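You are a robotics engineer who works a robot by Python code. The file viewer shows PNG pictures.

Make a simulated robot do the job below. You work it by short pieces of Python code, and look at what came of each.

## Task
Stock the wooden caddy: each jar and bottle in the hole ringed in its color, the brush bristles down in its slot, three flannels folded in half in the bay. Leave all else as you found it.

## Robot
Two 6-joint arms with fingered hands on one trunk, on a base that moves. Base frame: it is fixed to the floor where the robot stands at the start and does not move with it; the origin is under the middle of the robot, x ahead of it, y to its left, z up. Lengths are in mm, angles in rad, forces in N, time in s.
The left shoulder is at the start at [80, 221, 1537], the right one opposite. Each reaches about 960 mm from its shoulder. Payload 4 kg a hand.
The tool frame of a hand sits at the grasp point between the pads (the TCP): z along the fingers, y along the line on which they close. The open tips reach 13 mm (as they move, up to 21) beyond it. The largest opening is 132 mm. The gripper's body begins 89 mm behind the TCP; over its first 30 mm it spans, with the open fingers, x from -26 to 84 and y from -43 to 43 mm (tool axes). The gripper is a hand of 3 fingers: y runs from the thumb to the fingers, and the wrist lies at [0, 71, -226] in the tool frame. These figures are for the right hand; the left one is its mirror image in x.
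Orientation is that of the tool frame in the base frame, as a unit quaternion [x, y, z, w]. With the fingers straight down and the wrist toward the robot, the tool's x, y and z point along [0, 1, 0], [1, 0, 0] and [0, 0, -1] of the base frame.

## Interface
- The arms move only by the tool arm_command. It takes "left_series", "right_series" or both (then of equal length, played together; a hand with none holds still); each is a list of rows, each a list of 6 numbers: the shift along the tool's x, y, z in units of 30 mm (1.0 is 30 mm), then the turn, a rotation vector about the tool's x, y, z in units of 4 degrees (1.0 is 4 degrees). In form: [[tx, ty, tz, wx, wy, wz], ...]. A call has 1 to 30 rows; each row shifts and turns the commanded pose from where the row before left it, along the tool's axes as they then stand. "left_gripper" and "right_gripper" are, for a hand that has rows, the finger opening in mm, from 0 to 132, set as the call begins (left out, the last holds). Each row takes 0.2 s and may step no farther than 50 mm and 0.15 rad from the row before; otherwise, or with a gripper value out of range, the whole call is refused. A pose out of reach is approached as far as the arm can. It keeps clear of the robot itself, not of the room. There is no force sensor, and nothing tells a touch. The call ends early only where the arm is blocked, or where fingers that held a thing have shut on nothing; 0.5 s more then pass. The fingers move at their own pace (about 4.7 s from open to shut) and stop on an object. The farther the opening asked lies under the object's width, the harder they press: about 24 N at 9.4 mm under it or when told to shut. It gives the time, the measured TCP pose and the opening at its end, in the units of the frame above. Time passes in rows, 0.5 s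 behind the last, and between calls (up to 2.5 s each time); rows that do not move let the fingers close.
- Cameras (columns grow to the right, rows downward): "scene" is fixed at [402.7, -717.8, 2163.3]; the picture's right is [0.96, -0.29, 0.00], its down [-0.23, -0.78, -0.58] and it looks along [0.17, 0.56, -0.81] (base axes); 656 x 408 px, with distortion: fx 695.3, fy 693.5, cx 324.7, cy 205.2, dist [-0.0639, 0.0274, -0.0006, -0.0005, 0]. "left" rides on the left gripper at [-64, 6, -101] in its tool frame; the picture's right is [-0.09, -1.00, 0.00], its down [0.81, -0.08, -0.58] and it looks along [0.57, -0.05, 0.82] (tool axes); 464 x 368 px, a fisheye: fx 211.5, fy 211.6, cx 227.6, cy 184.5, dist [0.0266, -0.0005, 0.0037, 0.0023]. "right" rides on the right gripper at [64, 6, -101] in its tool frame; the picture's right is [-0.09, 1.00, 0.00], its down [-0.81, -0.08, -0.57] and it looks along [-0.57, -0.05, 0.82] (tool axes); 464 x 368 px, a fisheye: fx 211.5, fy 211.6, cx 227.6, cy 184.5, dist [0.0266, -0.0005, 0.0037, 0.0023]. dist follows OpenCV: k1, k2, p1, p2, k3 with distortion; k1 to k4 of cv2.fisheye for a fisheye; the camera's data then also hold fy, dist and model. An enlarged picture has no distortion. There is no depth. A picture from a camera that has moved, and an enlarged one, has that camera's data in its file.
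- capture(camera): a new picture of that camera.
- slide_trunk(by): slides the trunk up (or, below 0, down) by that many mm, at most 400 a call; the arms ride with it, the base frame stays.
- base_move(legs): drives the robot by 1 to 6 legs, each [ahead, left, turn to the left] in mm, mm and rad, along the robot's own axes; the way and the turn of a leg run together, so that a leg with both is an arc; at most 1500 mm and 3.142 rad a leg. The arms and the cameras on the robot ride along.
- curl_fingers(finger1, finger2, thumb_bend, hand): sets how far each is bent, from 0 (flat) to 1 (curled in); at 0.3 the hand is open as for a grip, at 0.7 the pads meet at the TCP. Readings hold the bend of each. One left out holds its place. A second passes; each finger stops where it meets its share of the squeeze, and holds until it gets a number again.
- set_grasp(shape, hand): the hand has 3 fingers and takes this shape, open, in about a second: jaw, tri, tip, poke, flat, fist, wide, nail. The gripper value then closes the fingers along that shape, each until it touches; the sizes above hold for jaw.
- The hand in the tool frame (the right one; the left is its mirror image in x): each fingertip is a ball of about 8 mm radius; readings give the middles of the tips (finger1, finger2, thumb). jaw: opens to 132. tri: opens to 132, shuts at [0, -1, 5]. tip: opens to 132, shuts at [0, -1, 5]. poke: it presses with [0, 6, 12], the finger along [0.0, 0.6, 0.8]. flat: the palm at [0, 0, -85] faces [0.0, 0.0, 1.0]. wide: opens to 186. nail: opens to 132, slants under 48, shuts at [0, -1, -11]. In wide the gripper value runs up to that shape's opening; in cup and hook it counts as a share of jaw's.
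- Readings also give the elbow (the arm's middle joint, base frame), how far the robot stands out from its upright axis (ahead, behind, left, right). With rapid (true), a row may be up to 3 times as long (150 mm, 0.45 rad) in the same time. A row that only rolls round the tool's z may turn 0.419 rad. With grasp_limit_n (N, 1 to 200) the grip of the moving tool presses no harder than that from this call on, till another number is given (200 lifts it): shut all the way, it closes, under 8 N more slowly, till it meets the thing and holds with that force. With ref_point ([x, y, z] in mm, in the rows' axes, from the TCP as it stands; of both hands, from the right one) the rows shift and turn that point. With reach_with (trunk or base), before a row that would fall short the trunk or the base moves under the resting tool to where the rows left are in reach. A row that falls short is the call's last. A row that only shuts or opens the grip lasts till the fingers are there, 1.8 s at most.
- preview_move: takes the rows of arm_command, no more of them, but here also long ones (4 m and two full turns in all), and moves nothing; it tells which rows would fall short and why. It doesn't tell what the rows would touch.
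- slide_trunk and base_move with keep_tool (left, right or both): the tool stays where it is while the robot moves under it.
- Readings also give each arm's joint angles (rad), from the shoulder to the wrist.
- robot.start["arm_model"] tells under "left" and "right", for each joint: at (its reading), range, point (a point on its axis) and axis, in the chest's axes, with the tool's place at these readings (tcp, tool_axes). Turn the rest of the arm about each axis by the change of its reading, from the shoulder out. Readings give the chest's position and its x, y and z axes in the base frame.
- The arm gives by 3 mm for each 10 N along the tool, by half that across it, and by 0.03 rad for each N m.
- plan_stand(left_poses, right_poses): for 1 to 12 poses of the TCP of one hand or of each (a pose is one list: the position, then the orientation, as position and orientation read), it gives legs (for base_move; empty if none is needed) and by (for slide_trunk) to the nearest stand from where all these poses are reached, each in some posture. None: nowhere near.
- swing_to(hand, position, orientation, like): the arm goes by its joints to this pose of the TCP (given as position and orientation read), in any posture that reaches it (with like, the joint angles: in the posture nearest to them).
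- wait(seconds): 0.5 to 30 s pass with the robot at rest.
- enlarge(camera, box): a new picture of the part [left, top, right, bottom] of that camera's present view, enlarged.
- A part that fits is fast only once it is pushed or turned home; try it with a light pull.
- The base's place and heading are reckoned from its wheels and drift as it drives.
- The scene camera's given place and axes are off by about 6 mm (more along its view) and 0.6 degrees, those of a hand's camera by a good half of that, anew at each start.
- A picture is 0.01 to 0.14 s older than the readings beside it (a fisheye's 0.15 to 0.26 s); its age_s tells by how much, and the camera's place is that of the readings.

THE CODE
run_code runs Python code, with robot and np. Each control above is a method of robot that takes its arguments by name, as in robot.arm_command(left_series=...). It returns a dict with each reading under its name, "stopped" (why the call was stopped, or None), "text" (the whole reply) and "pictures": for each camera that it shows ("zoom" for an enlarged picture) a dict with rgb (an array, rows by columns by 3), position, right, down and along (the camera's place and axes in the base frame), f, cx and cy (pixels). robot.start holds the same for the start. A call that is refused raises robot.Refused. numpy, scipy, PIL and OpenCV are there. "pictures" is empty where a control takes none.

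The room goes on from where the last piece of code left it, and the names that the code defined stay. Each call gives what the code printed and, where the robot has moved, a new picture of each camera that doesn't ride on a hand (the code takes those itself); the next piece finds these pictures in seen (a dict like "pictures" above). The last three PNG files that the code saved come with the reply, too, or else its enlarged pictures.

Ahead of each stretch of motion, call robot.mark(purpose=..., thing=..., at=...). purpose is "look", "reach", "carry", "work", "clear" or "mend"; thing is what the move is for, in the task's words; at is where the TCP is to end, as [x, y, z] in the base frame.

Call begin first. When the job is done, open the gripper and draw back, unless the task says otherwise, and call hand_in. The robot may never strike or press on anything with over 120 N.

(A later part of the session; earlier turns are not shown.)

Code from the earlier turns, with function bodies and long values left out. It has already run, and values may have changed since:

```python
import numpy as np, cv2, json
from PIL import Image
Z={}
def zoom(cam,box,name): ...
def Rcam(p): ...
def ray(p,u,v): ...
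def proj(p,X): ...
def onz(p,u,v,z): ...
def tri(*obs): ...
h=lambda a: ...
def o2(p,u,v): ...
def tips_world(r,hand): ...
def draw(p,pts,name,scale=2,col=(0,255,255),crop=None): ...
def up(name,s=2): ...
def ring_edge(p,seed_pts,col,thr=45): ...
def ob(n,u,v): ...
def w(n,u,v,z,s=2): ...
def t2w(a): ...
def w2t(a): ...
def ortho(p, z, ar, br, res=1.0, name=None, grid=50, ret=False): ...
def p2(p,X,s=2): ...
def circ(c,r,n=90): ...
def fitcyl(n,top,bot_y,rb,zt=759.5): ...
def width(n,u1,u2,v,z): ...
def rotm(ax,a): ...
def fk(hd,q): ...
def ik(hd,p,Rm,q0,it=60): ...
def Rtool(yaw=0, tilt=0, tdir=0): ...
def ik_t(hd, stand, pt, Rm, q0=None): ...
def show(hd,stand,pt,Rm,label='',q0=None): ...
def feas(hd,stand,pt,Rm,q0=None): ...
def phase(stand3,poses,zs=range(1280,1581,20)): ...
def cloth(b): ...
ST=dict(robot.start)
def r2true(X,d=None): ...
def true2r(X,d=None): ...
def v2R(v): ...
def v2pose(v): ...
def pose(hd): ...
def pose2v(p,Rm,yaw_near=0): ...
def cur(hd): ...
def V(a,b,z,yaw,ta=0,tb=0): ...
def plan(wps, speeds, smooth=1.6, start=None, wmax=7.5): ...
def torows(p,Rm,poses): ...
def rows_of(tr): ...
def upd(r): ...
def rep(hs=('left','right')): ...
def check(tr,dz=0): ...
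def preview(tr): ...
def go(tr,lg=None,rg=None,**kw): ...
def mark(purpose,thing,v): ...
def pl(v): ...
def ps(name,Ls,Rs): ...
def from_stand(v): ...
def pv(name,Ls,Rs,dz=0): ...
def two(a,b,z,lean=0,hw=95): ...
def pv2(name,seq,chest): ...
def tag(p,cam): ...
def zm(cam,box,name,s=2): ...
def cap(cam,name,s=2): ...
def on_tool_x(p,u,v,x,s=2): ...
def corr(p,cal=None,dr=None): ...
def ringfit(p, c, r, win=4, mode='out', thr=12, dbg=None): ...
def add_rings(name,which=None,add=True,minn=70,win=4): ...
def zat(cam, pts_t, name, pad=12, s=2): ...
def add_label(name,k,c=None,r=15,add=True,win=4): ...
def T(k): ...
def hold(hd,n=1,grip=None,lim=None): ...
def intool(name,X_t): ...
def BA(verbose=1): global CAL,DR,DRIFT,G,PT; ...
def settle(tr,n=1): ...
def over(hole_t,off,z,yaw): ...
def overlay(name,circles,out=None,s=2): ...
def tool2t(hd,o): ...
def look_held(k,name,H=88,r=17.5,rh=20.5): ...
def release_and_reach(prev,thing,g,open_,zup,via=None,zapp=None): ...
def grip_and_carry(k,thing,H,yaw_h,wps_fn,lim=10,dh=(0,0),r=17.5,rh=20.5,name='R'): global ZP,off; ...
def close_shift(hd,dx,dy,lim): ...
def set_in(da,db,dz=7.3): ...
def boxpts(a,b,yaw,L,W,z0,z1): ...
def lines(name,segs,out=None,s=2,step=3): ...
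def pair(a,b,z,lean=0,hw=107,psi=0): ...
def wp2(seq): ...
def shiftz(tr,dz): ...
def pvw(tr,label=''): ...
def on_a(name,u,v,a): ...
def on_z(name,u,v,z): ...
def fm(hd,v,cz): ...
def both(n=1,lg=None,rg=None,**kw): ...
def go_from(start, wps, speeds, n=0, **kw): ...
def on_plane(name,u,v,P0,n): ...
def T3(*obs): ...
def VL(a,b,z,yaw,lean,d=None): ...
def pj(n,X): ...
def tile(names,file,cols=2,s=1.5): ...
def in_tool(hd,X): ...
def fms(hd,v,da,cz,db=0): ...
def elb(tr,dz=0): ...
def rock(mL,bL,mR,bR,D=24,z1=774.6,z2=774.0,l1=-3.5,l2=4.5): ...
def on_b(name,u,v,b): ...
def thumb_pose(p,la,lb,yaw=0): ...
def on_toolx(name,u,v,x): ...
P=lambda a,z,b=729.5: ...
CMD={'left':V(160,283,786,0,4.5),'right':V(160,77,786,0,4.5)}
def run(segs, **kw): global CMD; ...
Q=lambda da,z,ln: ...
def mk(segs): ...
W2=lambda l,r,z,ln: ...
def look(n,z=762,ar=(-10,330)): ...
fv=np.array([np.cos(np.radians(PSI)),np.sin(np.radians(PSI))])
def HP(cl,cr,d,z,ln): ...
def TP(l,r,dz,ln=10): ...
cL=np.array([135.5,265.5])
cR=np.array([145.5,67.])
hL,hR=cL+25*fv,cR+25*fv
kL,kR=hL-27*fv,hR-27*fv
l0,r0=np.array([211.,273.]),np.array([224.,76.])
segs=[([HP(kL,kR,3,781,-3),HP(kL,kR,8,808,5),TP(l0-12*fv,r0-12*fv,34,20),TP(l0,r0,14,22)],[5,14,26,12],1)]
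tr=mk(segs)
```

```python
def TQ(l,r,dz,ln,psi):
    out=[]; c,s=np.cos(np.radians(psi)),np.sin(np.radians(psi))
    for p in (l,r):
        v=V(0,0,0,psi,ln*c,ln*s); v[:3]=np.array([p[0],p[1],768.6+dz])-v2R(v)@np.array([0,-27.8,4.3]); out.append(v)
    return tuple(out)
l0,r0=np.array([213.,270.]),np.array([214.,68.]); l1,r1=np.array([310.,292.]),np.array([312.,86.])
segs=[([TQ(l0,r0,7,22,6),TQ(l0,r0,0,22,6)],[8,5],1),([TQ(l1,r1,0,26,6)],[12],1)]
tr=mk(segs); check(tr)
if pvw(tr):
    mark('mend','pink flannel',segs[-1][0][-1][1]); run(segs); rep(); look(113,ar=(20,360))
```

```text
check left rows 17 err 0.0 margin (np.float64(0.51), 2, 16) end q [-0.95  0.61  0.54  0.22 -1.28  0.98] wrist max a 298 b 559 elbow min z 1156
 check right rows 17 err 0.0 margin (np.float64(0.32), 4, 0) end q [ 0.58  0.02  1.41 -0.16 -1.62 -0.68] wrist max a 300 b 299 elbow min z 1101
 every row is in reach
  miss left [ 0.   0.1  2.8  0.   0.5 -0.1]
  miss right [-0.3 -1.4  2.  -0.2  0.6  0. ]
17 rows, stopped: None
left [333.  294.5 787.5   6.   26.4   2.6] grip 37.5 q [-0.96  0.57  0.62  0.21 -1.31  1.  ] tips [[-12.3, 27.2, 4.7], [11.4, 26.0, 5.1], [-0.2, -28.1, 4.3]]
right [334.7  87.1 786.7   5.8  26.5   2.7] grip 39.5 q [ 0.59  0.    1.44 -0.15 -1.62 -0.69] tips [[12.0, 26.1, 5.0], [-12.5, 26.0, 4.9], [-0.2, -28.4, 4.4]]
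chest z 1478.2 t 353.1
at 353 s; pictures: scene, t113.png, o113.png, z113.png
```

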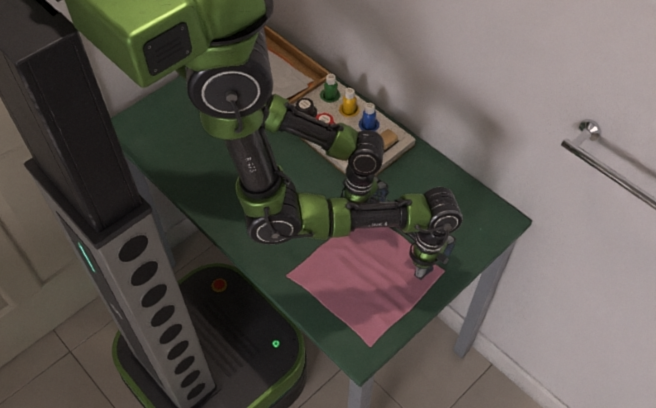

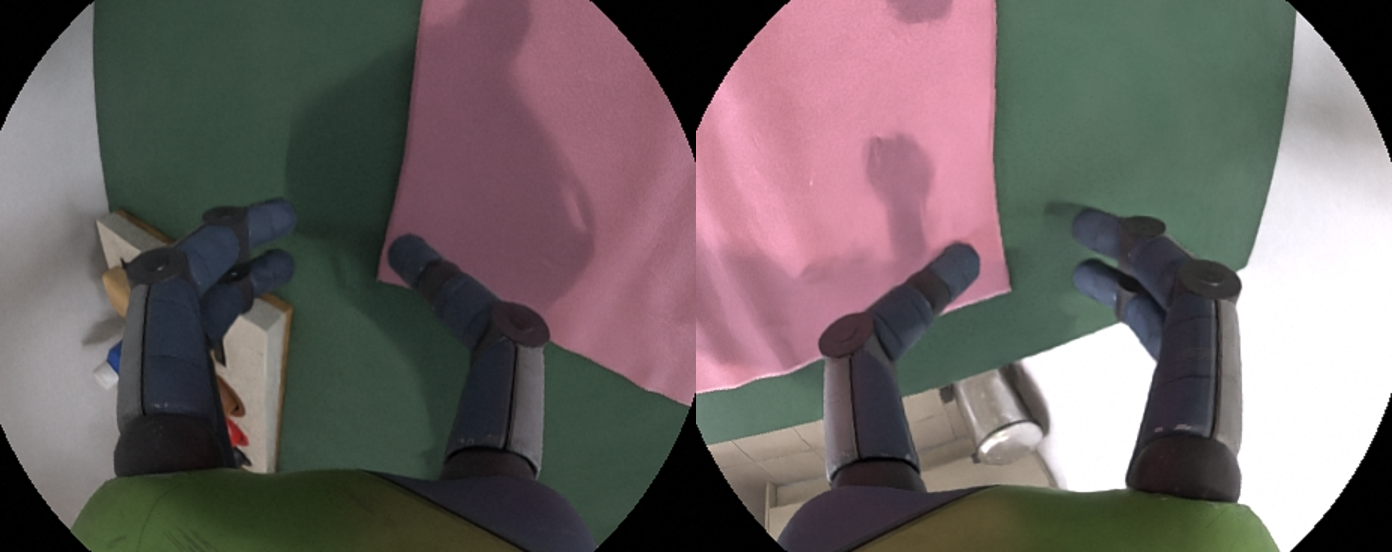

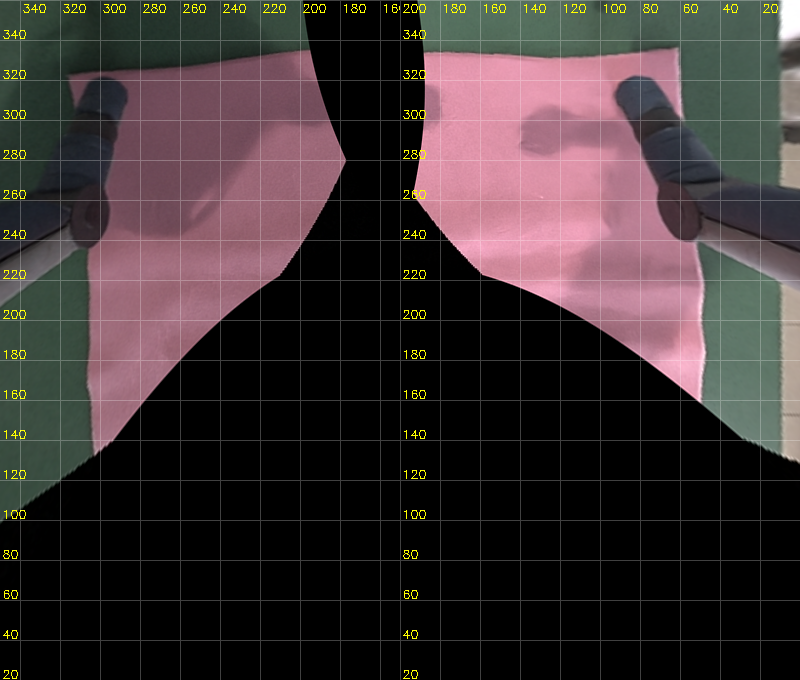

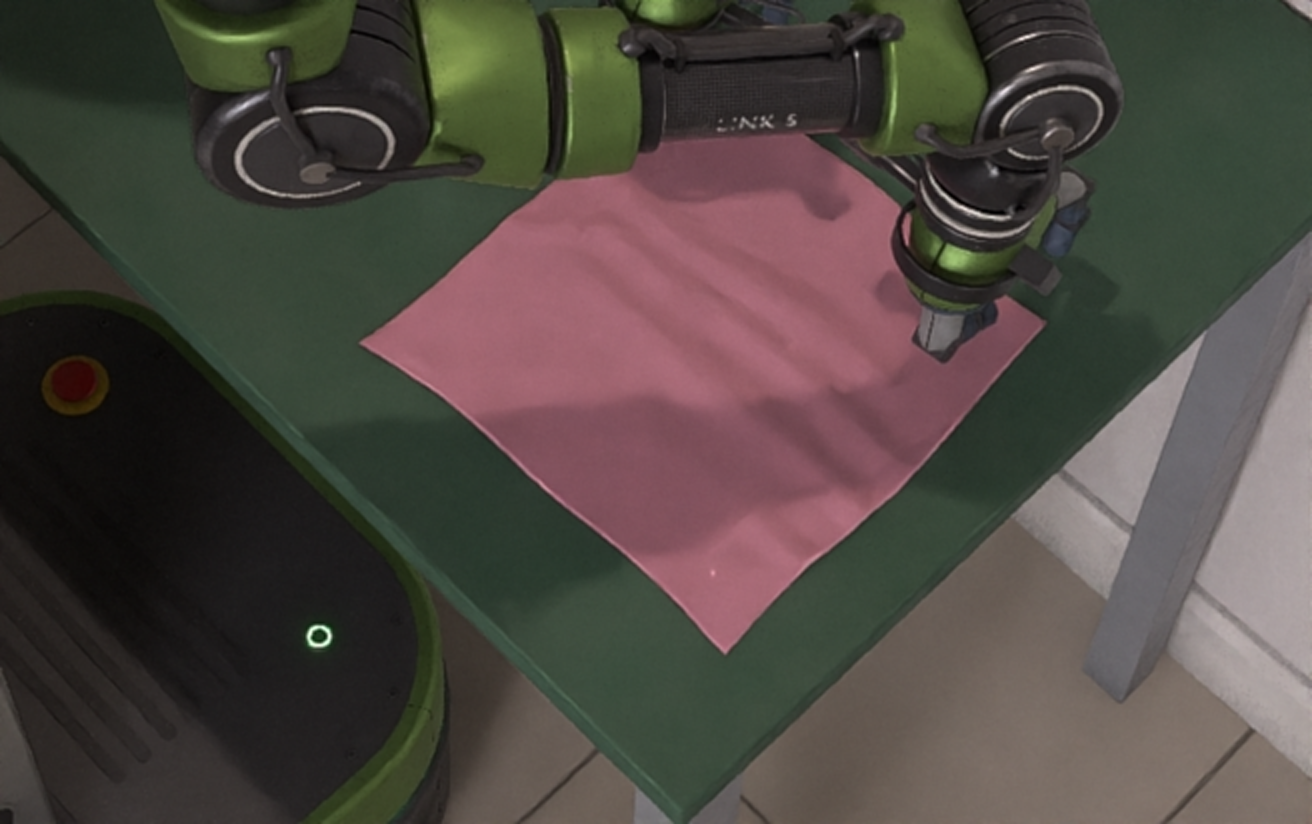

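```python
zat('scene',[[60,40,760],[60,320,760],[340,320,760],[340,40,760]],'zz113',pad=3,s=0)
raw=ortho(Z['zz113'],762,(50,350),(30,330),0.33,None,0,True).astype(float)
g=raw[...,0]; out=np.clip((g-cv2.GaussianBlur(g,(0,0),25))*9+128,0,255).astype(np.uint8)
im=np.dstack([out]*3).copy()
for v in range(60,351,20):
    y=int((350-v)/0.33); cv2.line(im,(0,y),(25,y),(255,255,0),1); cv2.putText(im,str(v),(27,y+4),0,.4,(255,255,0),1)
for v in range(40,331,20):
    x=int((330-v)/0.33); cv2.line(im,(x,0),(x,15),(255,255,0),1); cv2.putText(im,str(v),(x-10,27),0,.4,(255,255,0),1)
Image.fromarray(im).save('e113.png')
print('nl',on_z('z113',360,343,762),'nr',on_z('z113',726,654,762),'fr',on_z('z113',1047,323,762))
```

```text
nl [ 59.73 302.33 762.  ] nr [ 75.16  43.17 762.  ] fr [335.52  57.74 762.  ]
at 353 s; pictures: e113.png
```

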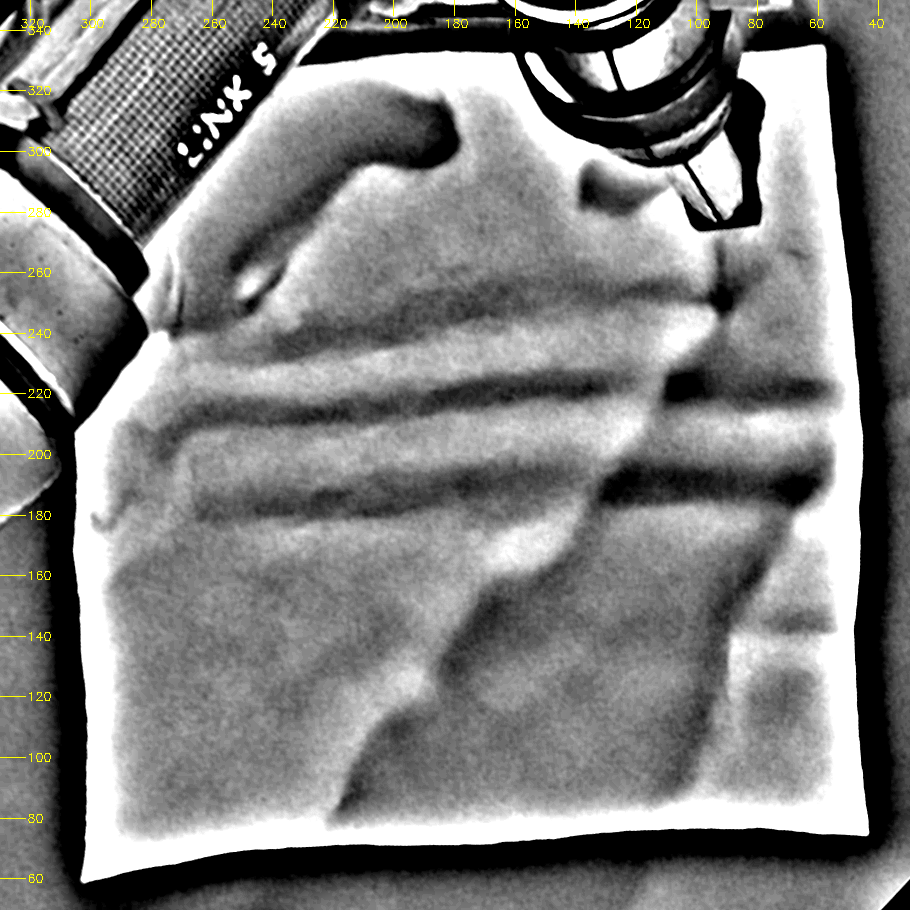

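```python
def marg(hd,v,dz,q0=None):
    C=np.array(ST['chest position'])+[0,0,dz]; A=np.array(ST['chest axes']).T
    q=np.array(ST[hd+'_joint angles']); c=cur(hd)
    for s in np.linspace(0,1,8)[1:]:
        p,Rm=v2pose(c+(v-c)*s); q,e,mar=ik(hd,A.T@(p-C),A.T@Rm,q)
    return round(float(mar.min()),2),int(mar.argmin()),round(float(e),1)
for dz in (0,-8,-15):
    print(dz,'L',[marg('left',V(212,268,774.6,y,-3.5,lb),dz) for y,lb in ((3,0),(8,0),(8,-2))],'R',[marg('right',V(221,73,774.6,y,-3.5,lb),dz) for y,lb in ((3,0),(8,0),(8,-2))])
```

```text
0 L [(0.3, 2, 16.0), (0.3, 2, 12.5), (0.29, 2, 7.2)] R [(0.04, 4, 0.0), (0.07, 4, 0.0), (0.08, 4, 0.0)]
-8 L [(0.3, 2, 11.4), (0.28, 2, 6.0), (0.18, 2, 1.3)] R [(0.02, 4, 0.0), (0.05, 4, 0.0), (0.05, 4, 0.0)]
-15 L [(0.27, 2, 5.4), (0.18, 2, 1.3), (0.35, 2, 0.0)] R [(0.0, 4, 0.7), (0.03, 4, 0.0), (0.03, 4, 0.0)]
at 353 s; pictures: none, as the robot has not moved
```

```python
mL,mR=np.array([197.,268.]),np.array([206.,73.]); gv=np.array([np.cos(np.radians(2.6)),np.sin(np.radians(2.6))])
def RP(d,z,ln,lbL=-2.):
    c,s=np.cos(np.radians(8)),np.sin(np.radians(8))
    return (V(*(mL+d*gv),z,8,ln*c-lbL*0.75*s,ln*s+lbL*0.75*c),V(*(mR+d*gv),z,8,ln*c,ln*s))
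segs=[([TQ(l1,r1,7,26,6),TQ(l1-[8,0],r1-[8,0],22,24,6),RP(15,804,-1)],[6,14,28],1)]
tr=mk(segs); check(tr)
if pvw(tr):
    mark('reach','pink flannel',RP(15,774.6,-3.5)[1]); run(segs)
    upd(robot.slide_trunk(by=-15))
    for hd in CMD: CMD[hd]=CMD[hd]-[0,0,15,0,0,0]
    rep()
    segs=[([RP(15,781,-3.5),RP(15,774.4,-3.5)],[8,5],1),([RP(-15,774.4,-3.5)],[7],1)]
    tr=mk(segs); check(tr)
    if pvw(tr):
        mark('work','pink flannel',segs[-1][0][-1][1]); run(segs); rep(); look(114,ar=(30,350))
```

```text
check left rows 10 err 0.0 margin (np.float64(0.44), 4, 9) end q [-0.98  0.56  0.67  0.64 -1.57  0.99] wrist max a 298 b 549 elbow min z 1175
 check right rows 10 err 0.0 margin (np.float64(0.02), 4, 9) end q [ 0.59 -0.    1.47 -0.5  -1.99 -0.81] wrist max a 300 b 270 elbow min z 1103
 every row is in reach
  miss left [-0.1 -0.   1.7  0.1  0.7  0.2]
  miss right [-0.1 -0.9  1.2  0.1  0.7  0.1]
10 rows, stopped: None
left [212.4 268.1 791.5   8.1  -0.1  -1.5] grip 37.2 q [-0.99  0.54  0.71  0.64 -1.57  1.01] tips [[-12.3, 27.2, 4.7], [11.4, 26.0, 5.1], [-0.2, -28.1, 4.3]]
right [221.1  72.6 790.6   8.1  -0.3  -0.2] grip 39.5 q [ 0.6  -0.01  1.49 -0.5  -1.98 -0.82] tips [[12.0, 26.1, 5.0], [-12.5, 26.0, 4.9], [-0.2, -28.4, 4.4]]
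chest z 1463.8 t 356.4
 check left rows 12 err 0.0 margin (np.float64(0.37), 2, 4) end q [-1.01  0.55  0.62  0.69 -1.53  0.98] wrist max a 295 b 538 elbow min z 1164
 check right rows 12 err 0.0 margin (np.float64(0.02), 4, 1) end q [ 0.62 -0.04  1.45 -0.54 -1.96 -0.82] wrist max a 304 b 276 elbow min z 1087
 every row is in reach
  miss left [ 0.1  0.1  2.  -0.   0.7  0. ]
  miss right [ 0.4 -1.4  1.6  0.1  1.  -0. ]
12 rows, stopped: None
left [182.1 267.4 776.4   8.   -2.5  -2. ] grip 36.7 q [-1.02  0.53  0.67  0.68 -1.54  1.  ] tips [[-12.3, 27.2, 4.7], [11.9, 24.7, 5.4], [-0.2, -28.1, 4.3]]
right [191.4  70.9 776.    8.1  -2.5  -0.5] grip 36.4 q [ 0.64 -0.05  1.47 -0.53 -1.94 -0.84] tips [[12.3, 27.3, 5.2], [-12.3, 24.4, 4.4], [0.4, -28.2, 5.2]]
chest z 1463.9 t 359.4
at 359 s; pictures: scene, t114.png, o114.png, z114.png
```

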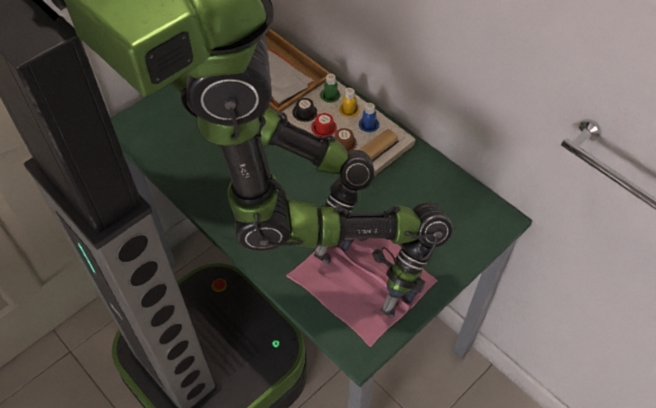

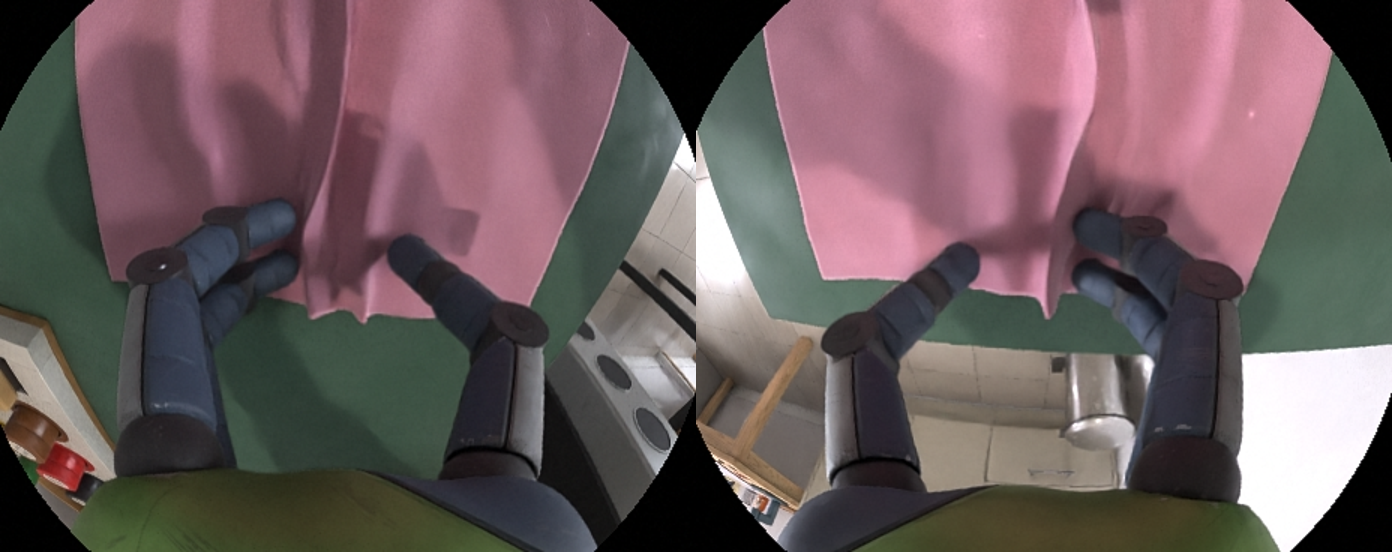

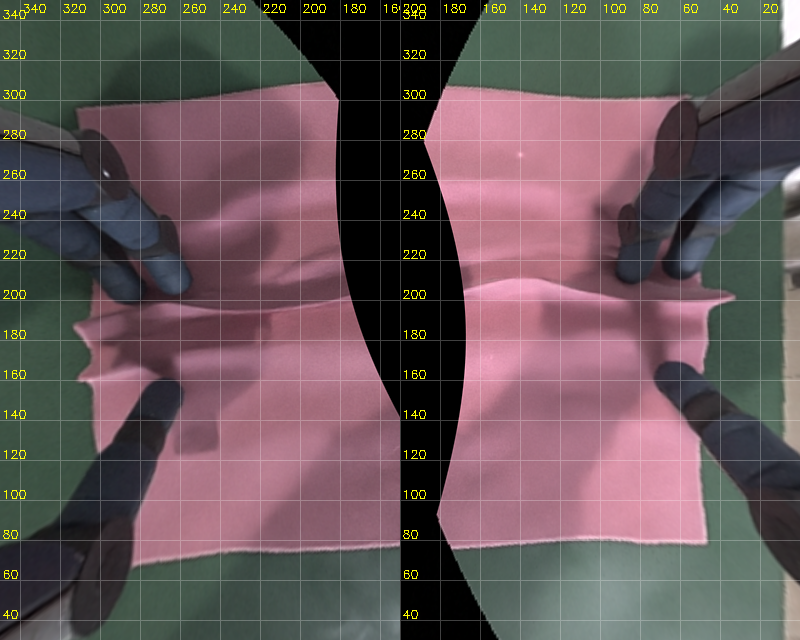

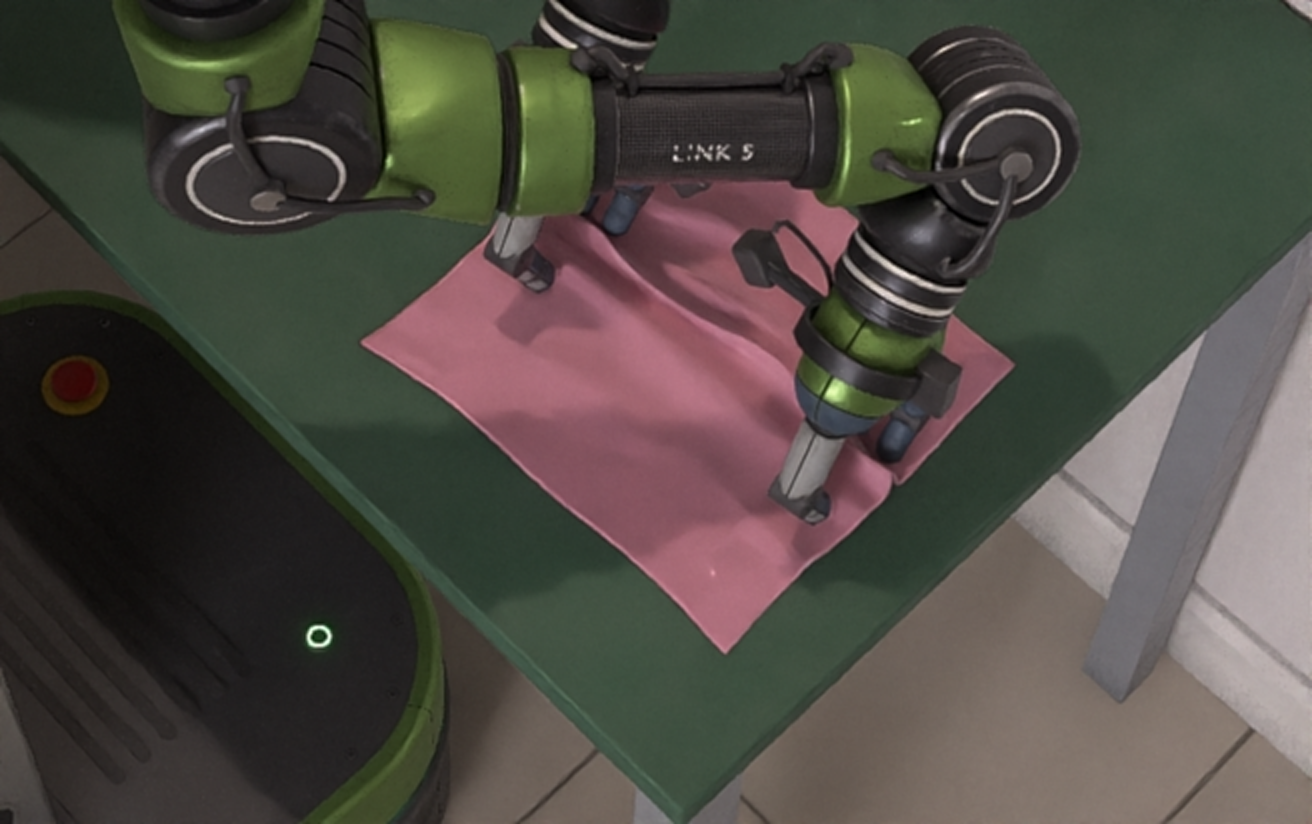

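```python
segs=[([RP(-15,776.5,1),RP(-15,774.6,4.5)],[3,3],1),([RP(13,774.6,4.5)],[7],1)]
tr=mk(segs); check(tr)
if pvw(tr):
    mark('work','pink flannel',segs[-1][0][-1][1]); run(segs); rep(); look(115,ar=(30,350))
    zm('left',[160,70,330,230],'Lz115'); zm('right',[140,70,310,240],'Rz115')
```

```text
check left rows 10 err 0.0 margin (np.float64(0.48), 4, 0) end q [-1.02  0.53  0.69  0.58 -1.49  1.02] wrist max a 261 b 555 elbow min z 1147
 check right rows 10 err 0.0 margin (np.float64(0.07), 4, 0) end q [ 0.63 -0.04  1.48 -0.44 -1.88 -0.81] wrist max a 271 b 291 elbow min z 1087
 every row is in reach
  miss left [-0.6 -0.   2.7  0.4  0.4 -0. ]
  miss right [-2.5 -0.7  3.  -0.1  0.3 -0. ]
10 rows, stopped: None
left [209.4 268.6 777.3   8.4   5.   -0.9] grip 37.0 q [-1.03  0.51  0.73  0.57 -1.5   1.04] tips [[-12.3, 27.2, 4.7], [11.8, 27.0, 5.8], [0.1, -27.1, 4.1]]
right [216.5  72.8 777.6   7.9   4.8   0.6] grip 37.5 q [ 0.65 -0.06  1.51 -0.44 -1.88 -0.83] tips [[11.1, 27.3, 6.0], [-12.0, 27.2, 4.5], [0.1, -28.3, 4.0]]
chest z 1463.9 t 361.8
at 362 s; pictures: scene, z115.png, Lz115.png, Rz115.png
```

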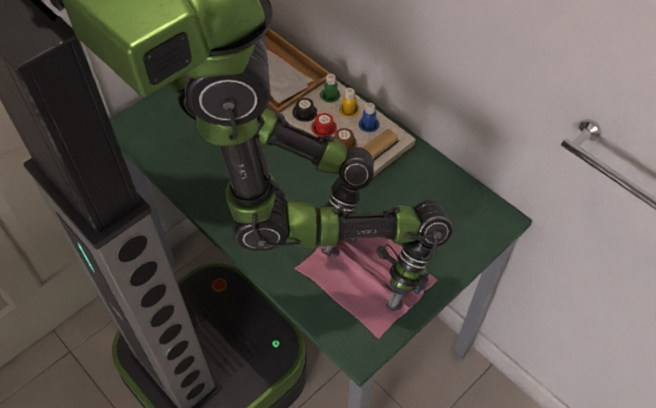

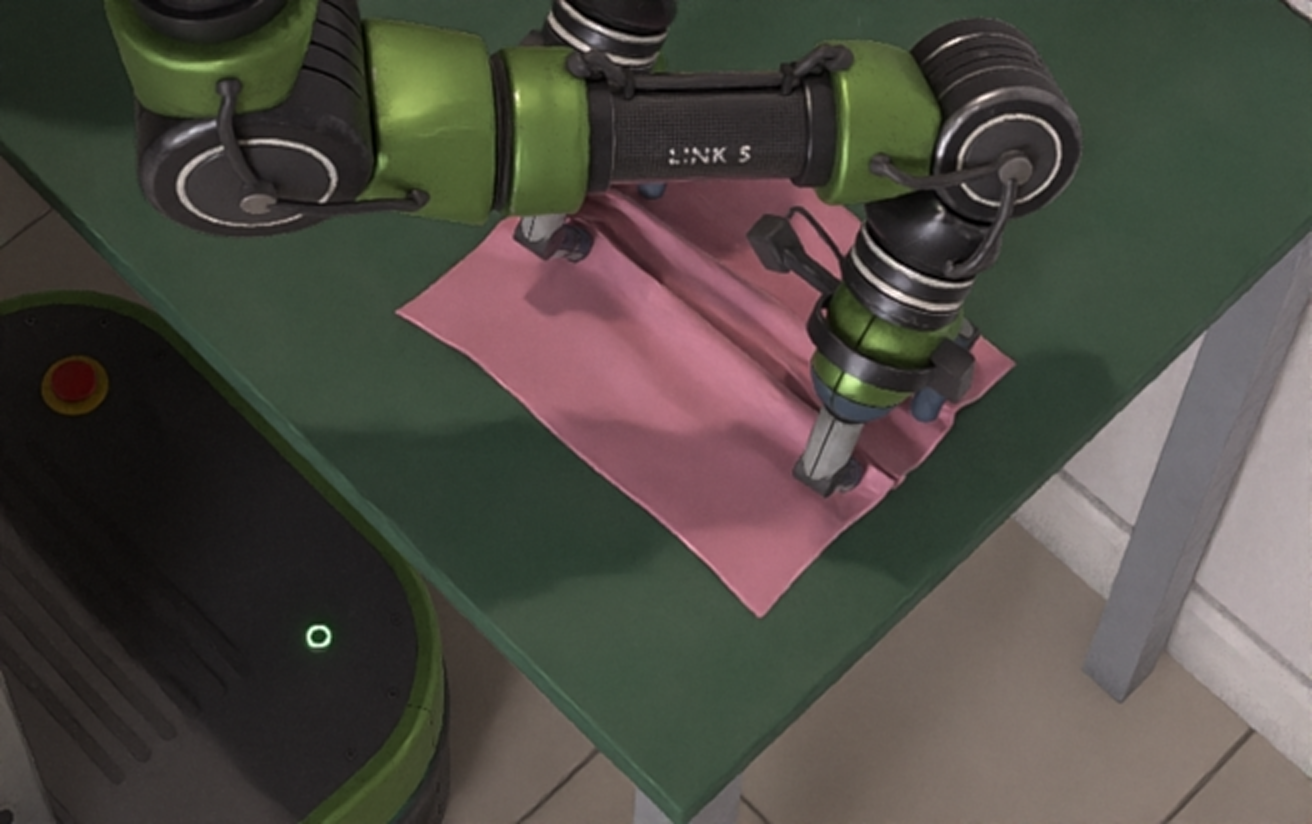

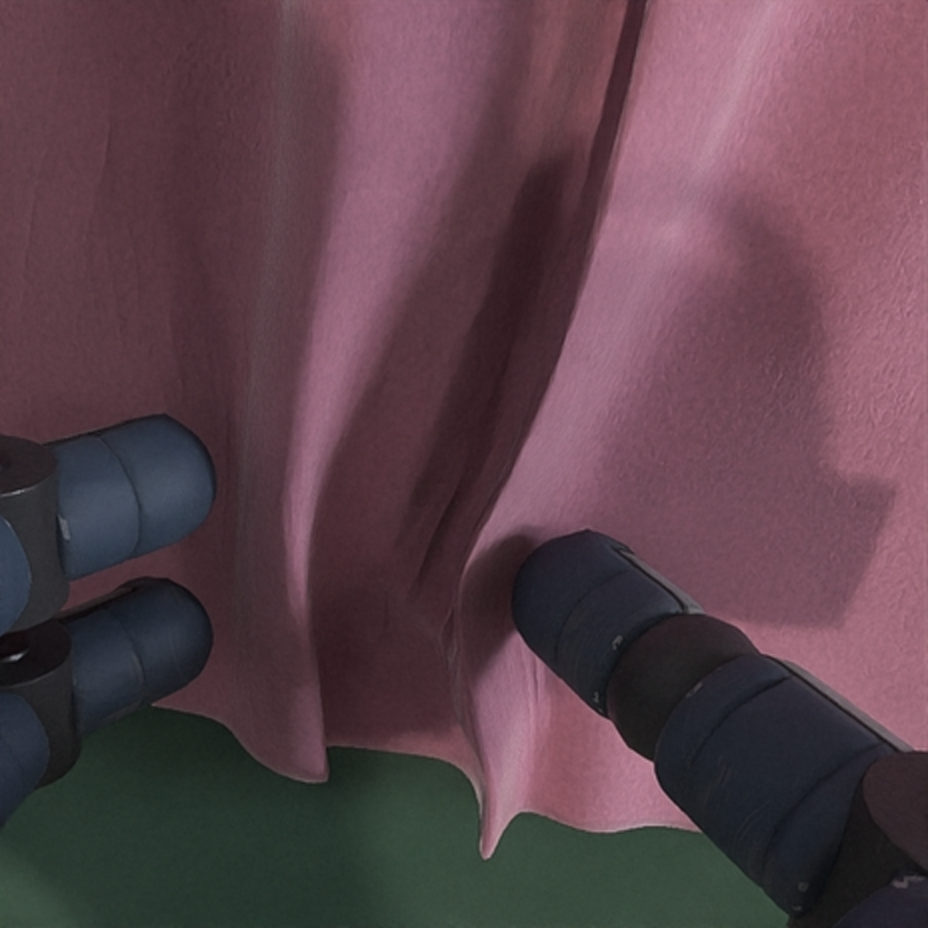

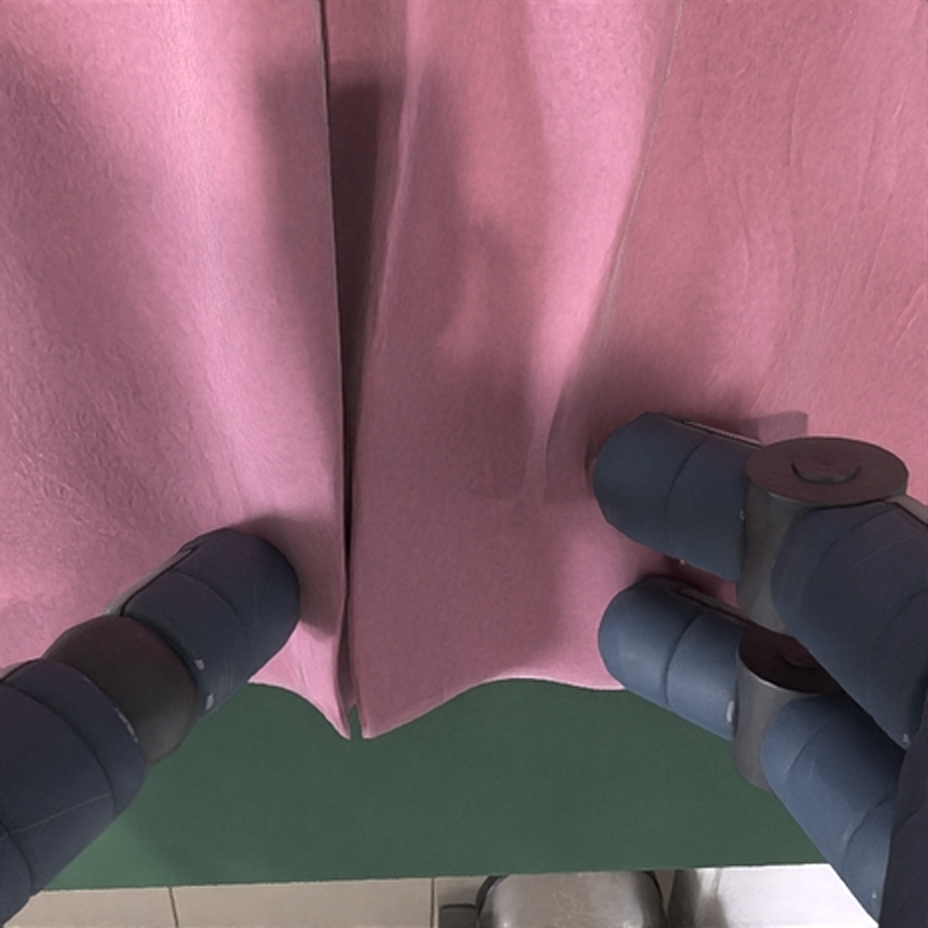

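View o115.png

```text
The path o115.png is not an absolute path, it should start with `/`. Maybe you meant /o115.png?
```

```python
Image.open('o115.png').resize((1200,960),Image.BICUBIC).save('o115b.png')
```

```text
at 362 s; pictures: o115b.png
```

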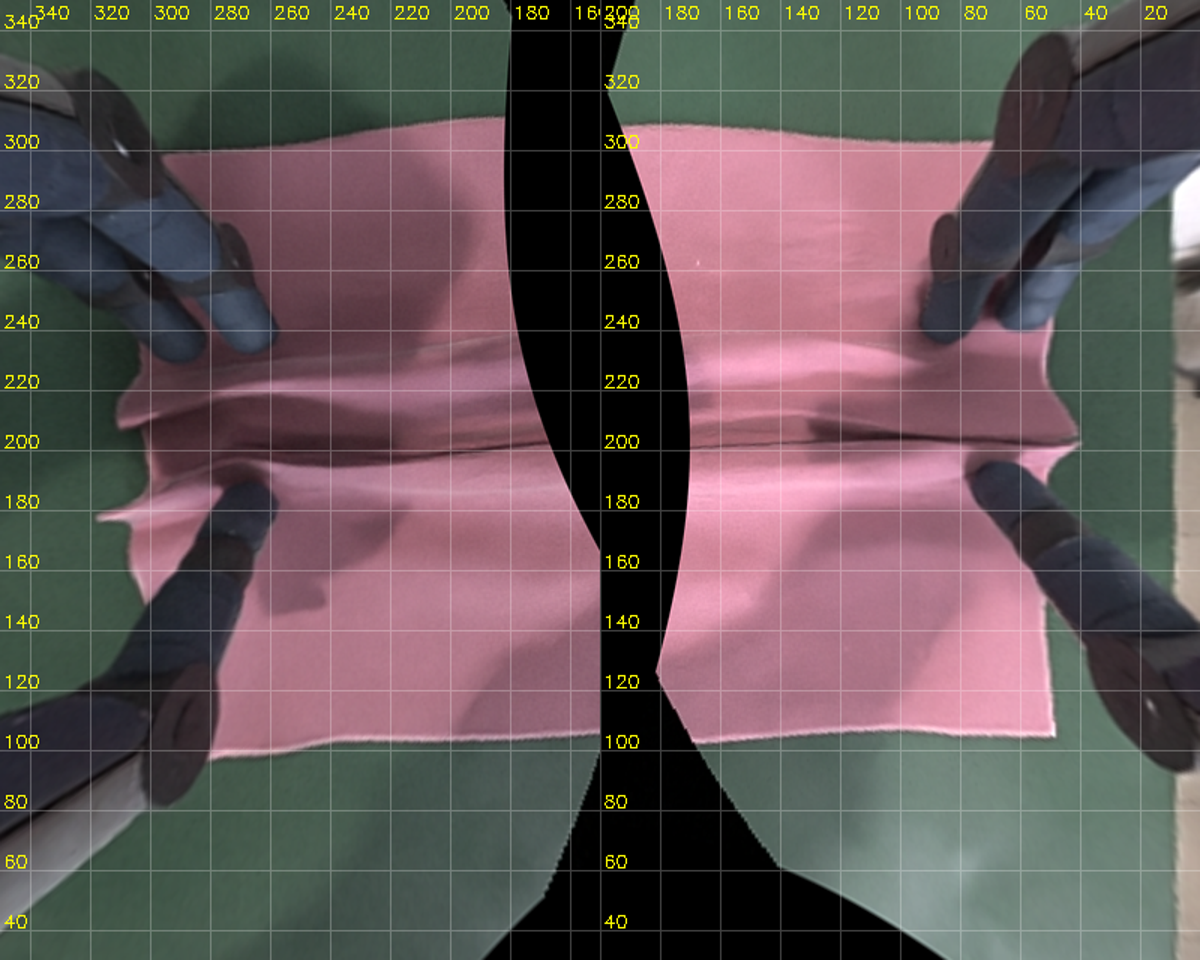

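```python
segs=[([RP(13,777.2,10),RP(-15,777.2,10)],[3,7],1)]
tr=mk(segs); check(tr)
if pvw(tr):
    mark('mend','pink flannel',segs[-1][0][-1][1]); run(segs); rep(); look(116,ar=(30,350))
    Image.open('o116.png').resize((1200,960),Image.BICUBIC).save('o116.png')
    zm('left',[160,70,330,230],'Lz116'); zm('right',[140,70,310,240],'Rz116')
```

```text
check left rows 8 err 0.0 margin (np.float64(0.53), 4, 0) end q [-1.11  0.43  0.88  0.51 -1.48  1.14] wrist max a 253 b 563 elbow min z 1139
 check right rows 8 err 0.0 margin (np.float64(0.15), 4, 0) end q [ 0.73 -0.14  1.6  -0.41 -1.8  -0.9 ] wrist max a 263 b 301 elbow min z 1087
 every row is in reach
  miss left [ 0.8 -0.   2.8  0.4  0.3  0.3]
  miss right [ 0.4 -0.9  2.5 -0.2  0.7  0.2]
8 rows, stopped: None
left [182.9 267.3 780.    8.4  10.4   0.2] grip 37.8 q [-1.11  0.42  0.9   0.5  -1.48  1.16] tips [[-12.3, 27.2, 4.7], [11.8, 27.0, 5.8], [0.0, -27.7, 4.1]]
right [191.4  71.5 779.7   7.8  10.6   1.6] grip 37.5 q [ 0.75 -0.15  1.62 -0.4  -1.79 -0.92] tips [[11.1, 27.3, 6.0], [-12.0, 27.2, 4.5], [-0.3, -27.4, 4.7]]
chest z 1464.0 t 364.0
at 364 s; pictures: scene, o116.png, Lz116.png, Rz116.png
```

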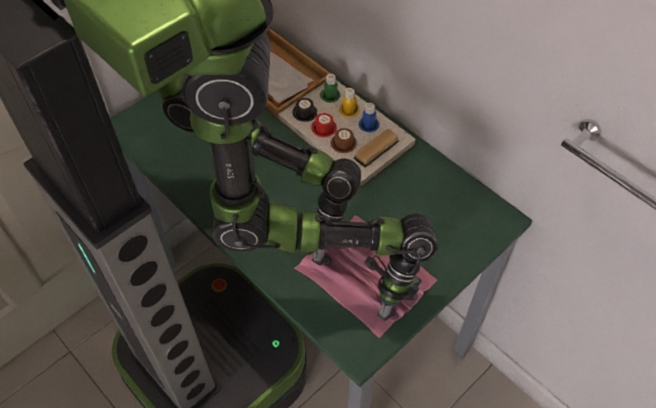

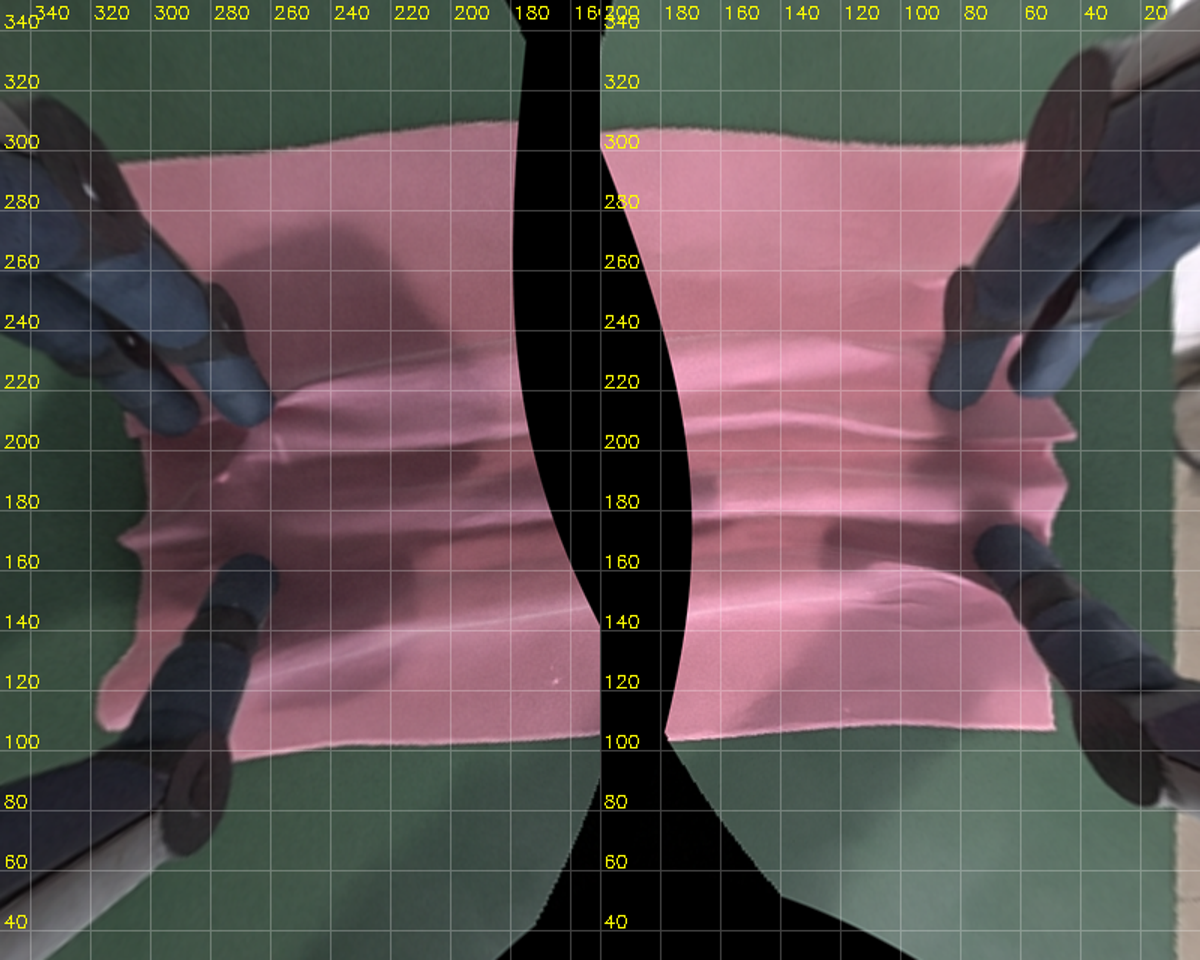

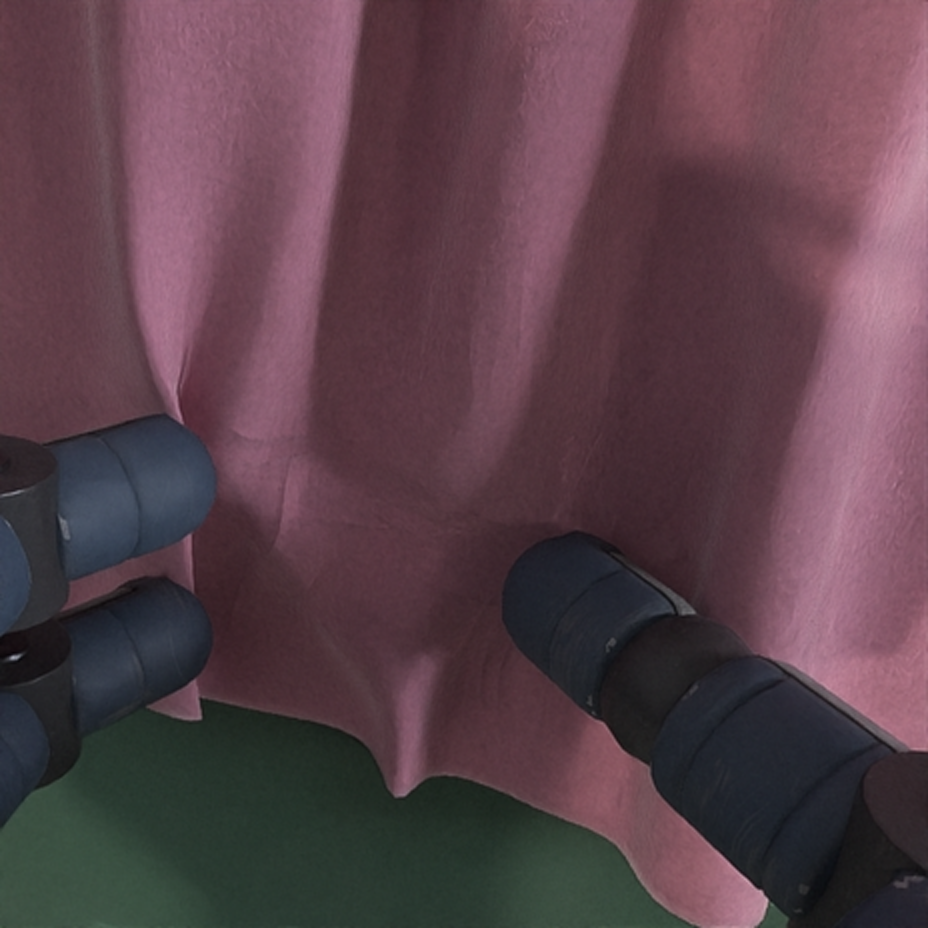

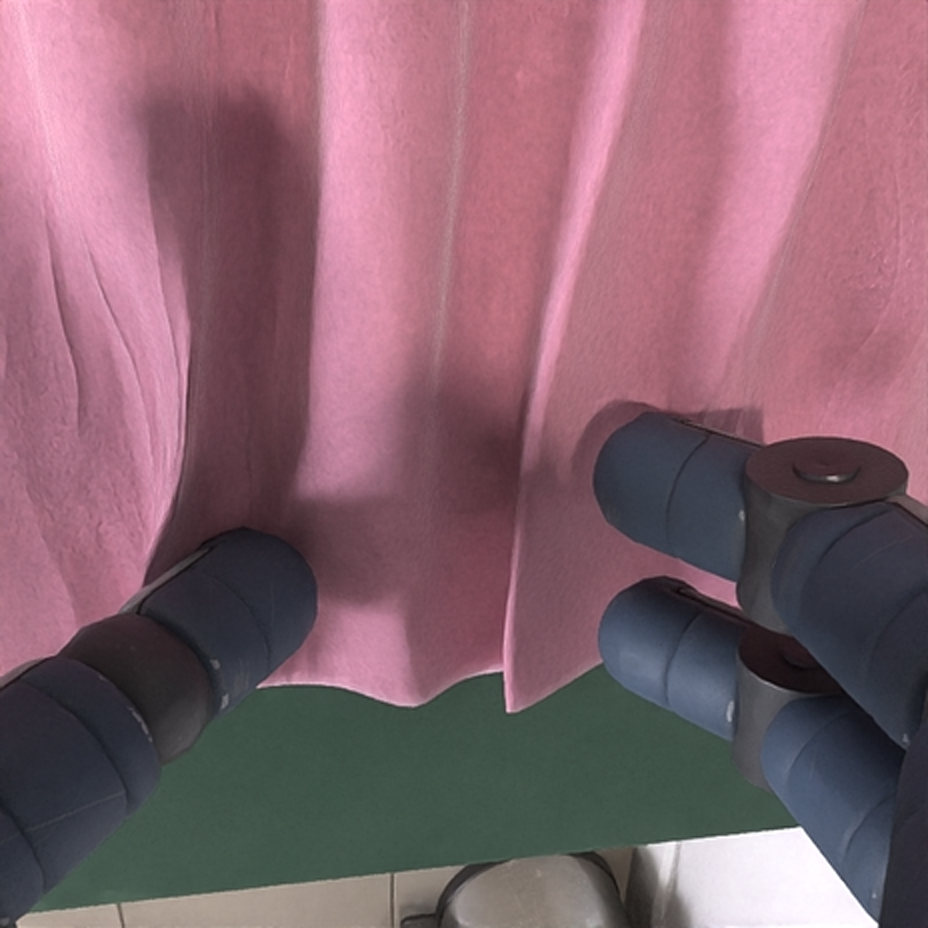

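```python
l0,r0=np.array([116.,260.]),np.array([128.,66.]); l1,r1=np.array([33.,262.]),np.array([42.,64.])
segs=[([RP(-15,786,10),RP(-19,806,10),TQ(l0+[6,0],r0+[6,0],24,10,5),TQ(l0,r0,8,10,5),TQ(l0,r0,0,10,5)],[7,14,20,12,5],1),([TQ(l1,r1,0,8,3)],[12],1)]
tr=mk(segs); check(tr)
if pvw(tr):
    mark('mend','pink flannel',segs[-1][0][-1][1]); run(segs); rep(); look(117)
```

```text
check left rows 20 err 0.0 margin (np.float64(0.44), 4, 4) end q [-1.33  0.33  1.03  0.55 -1.48  1.3 ] wrist max a 211 b 582 elbow min z 1121
 check right rows 20 err 0.0 margin (np.float64(0.14), 4, 3) end q [ 1.07 -0.31  1.74 -0.5  -1.68 -1.11] wrist max a 221 b 359 elbow min z 1087
 every row is in reach
  miss left [ 1.6 -1.6  2.6  0.2  0.5 -0.2]
  miss right [ 2.1 -1.5  2.3 -0.2  0.6  0. ]
20 rows, stopped: None
left [ 61.5 261.8 779.3   3.2   8.5   0.2] grip 38.9 q [-1.34  0.33  1.04  0.54 -1.48  1.31] tips [[-12.3, 27.2, 4.7], [11.8, 27.0, 5.8], [-0.3, -28.8, 4.0]]
right [ 71.   63.9 779.    2.8   8.6   0.4] grip 38.9 q [ 1.09 -0.31  1.75 -0.49 -1.68 -1.13] tips [[11.1, 27.3, 6.0], [-12.0, 27.2, 4.5], [-0.2, -28.3, 4.3]]
chest z 1464.0 t 368.4
at 368 s; pictures: scene, t117.png, o117.png, z117.png
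```

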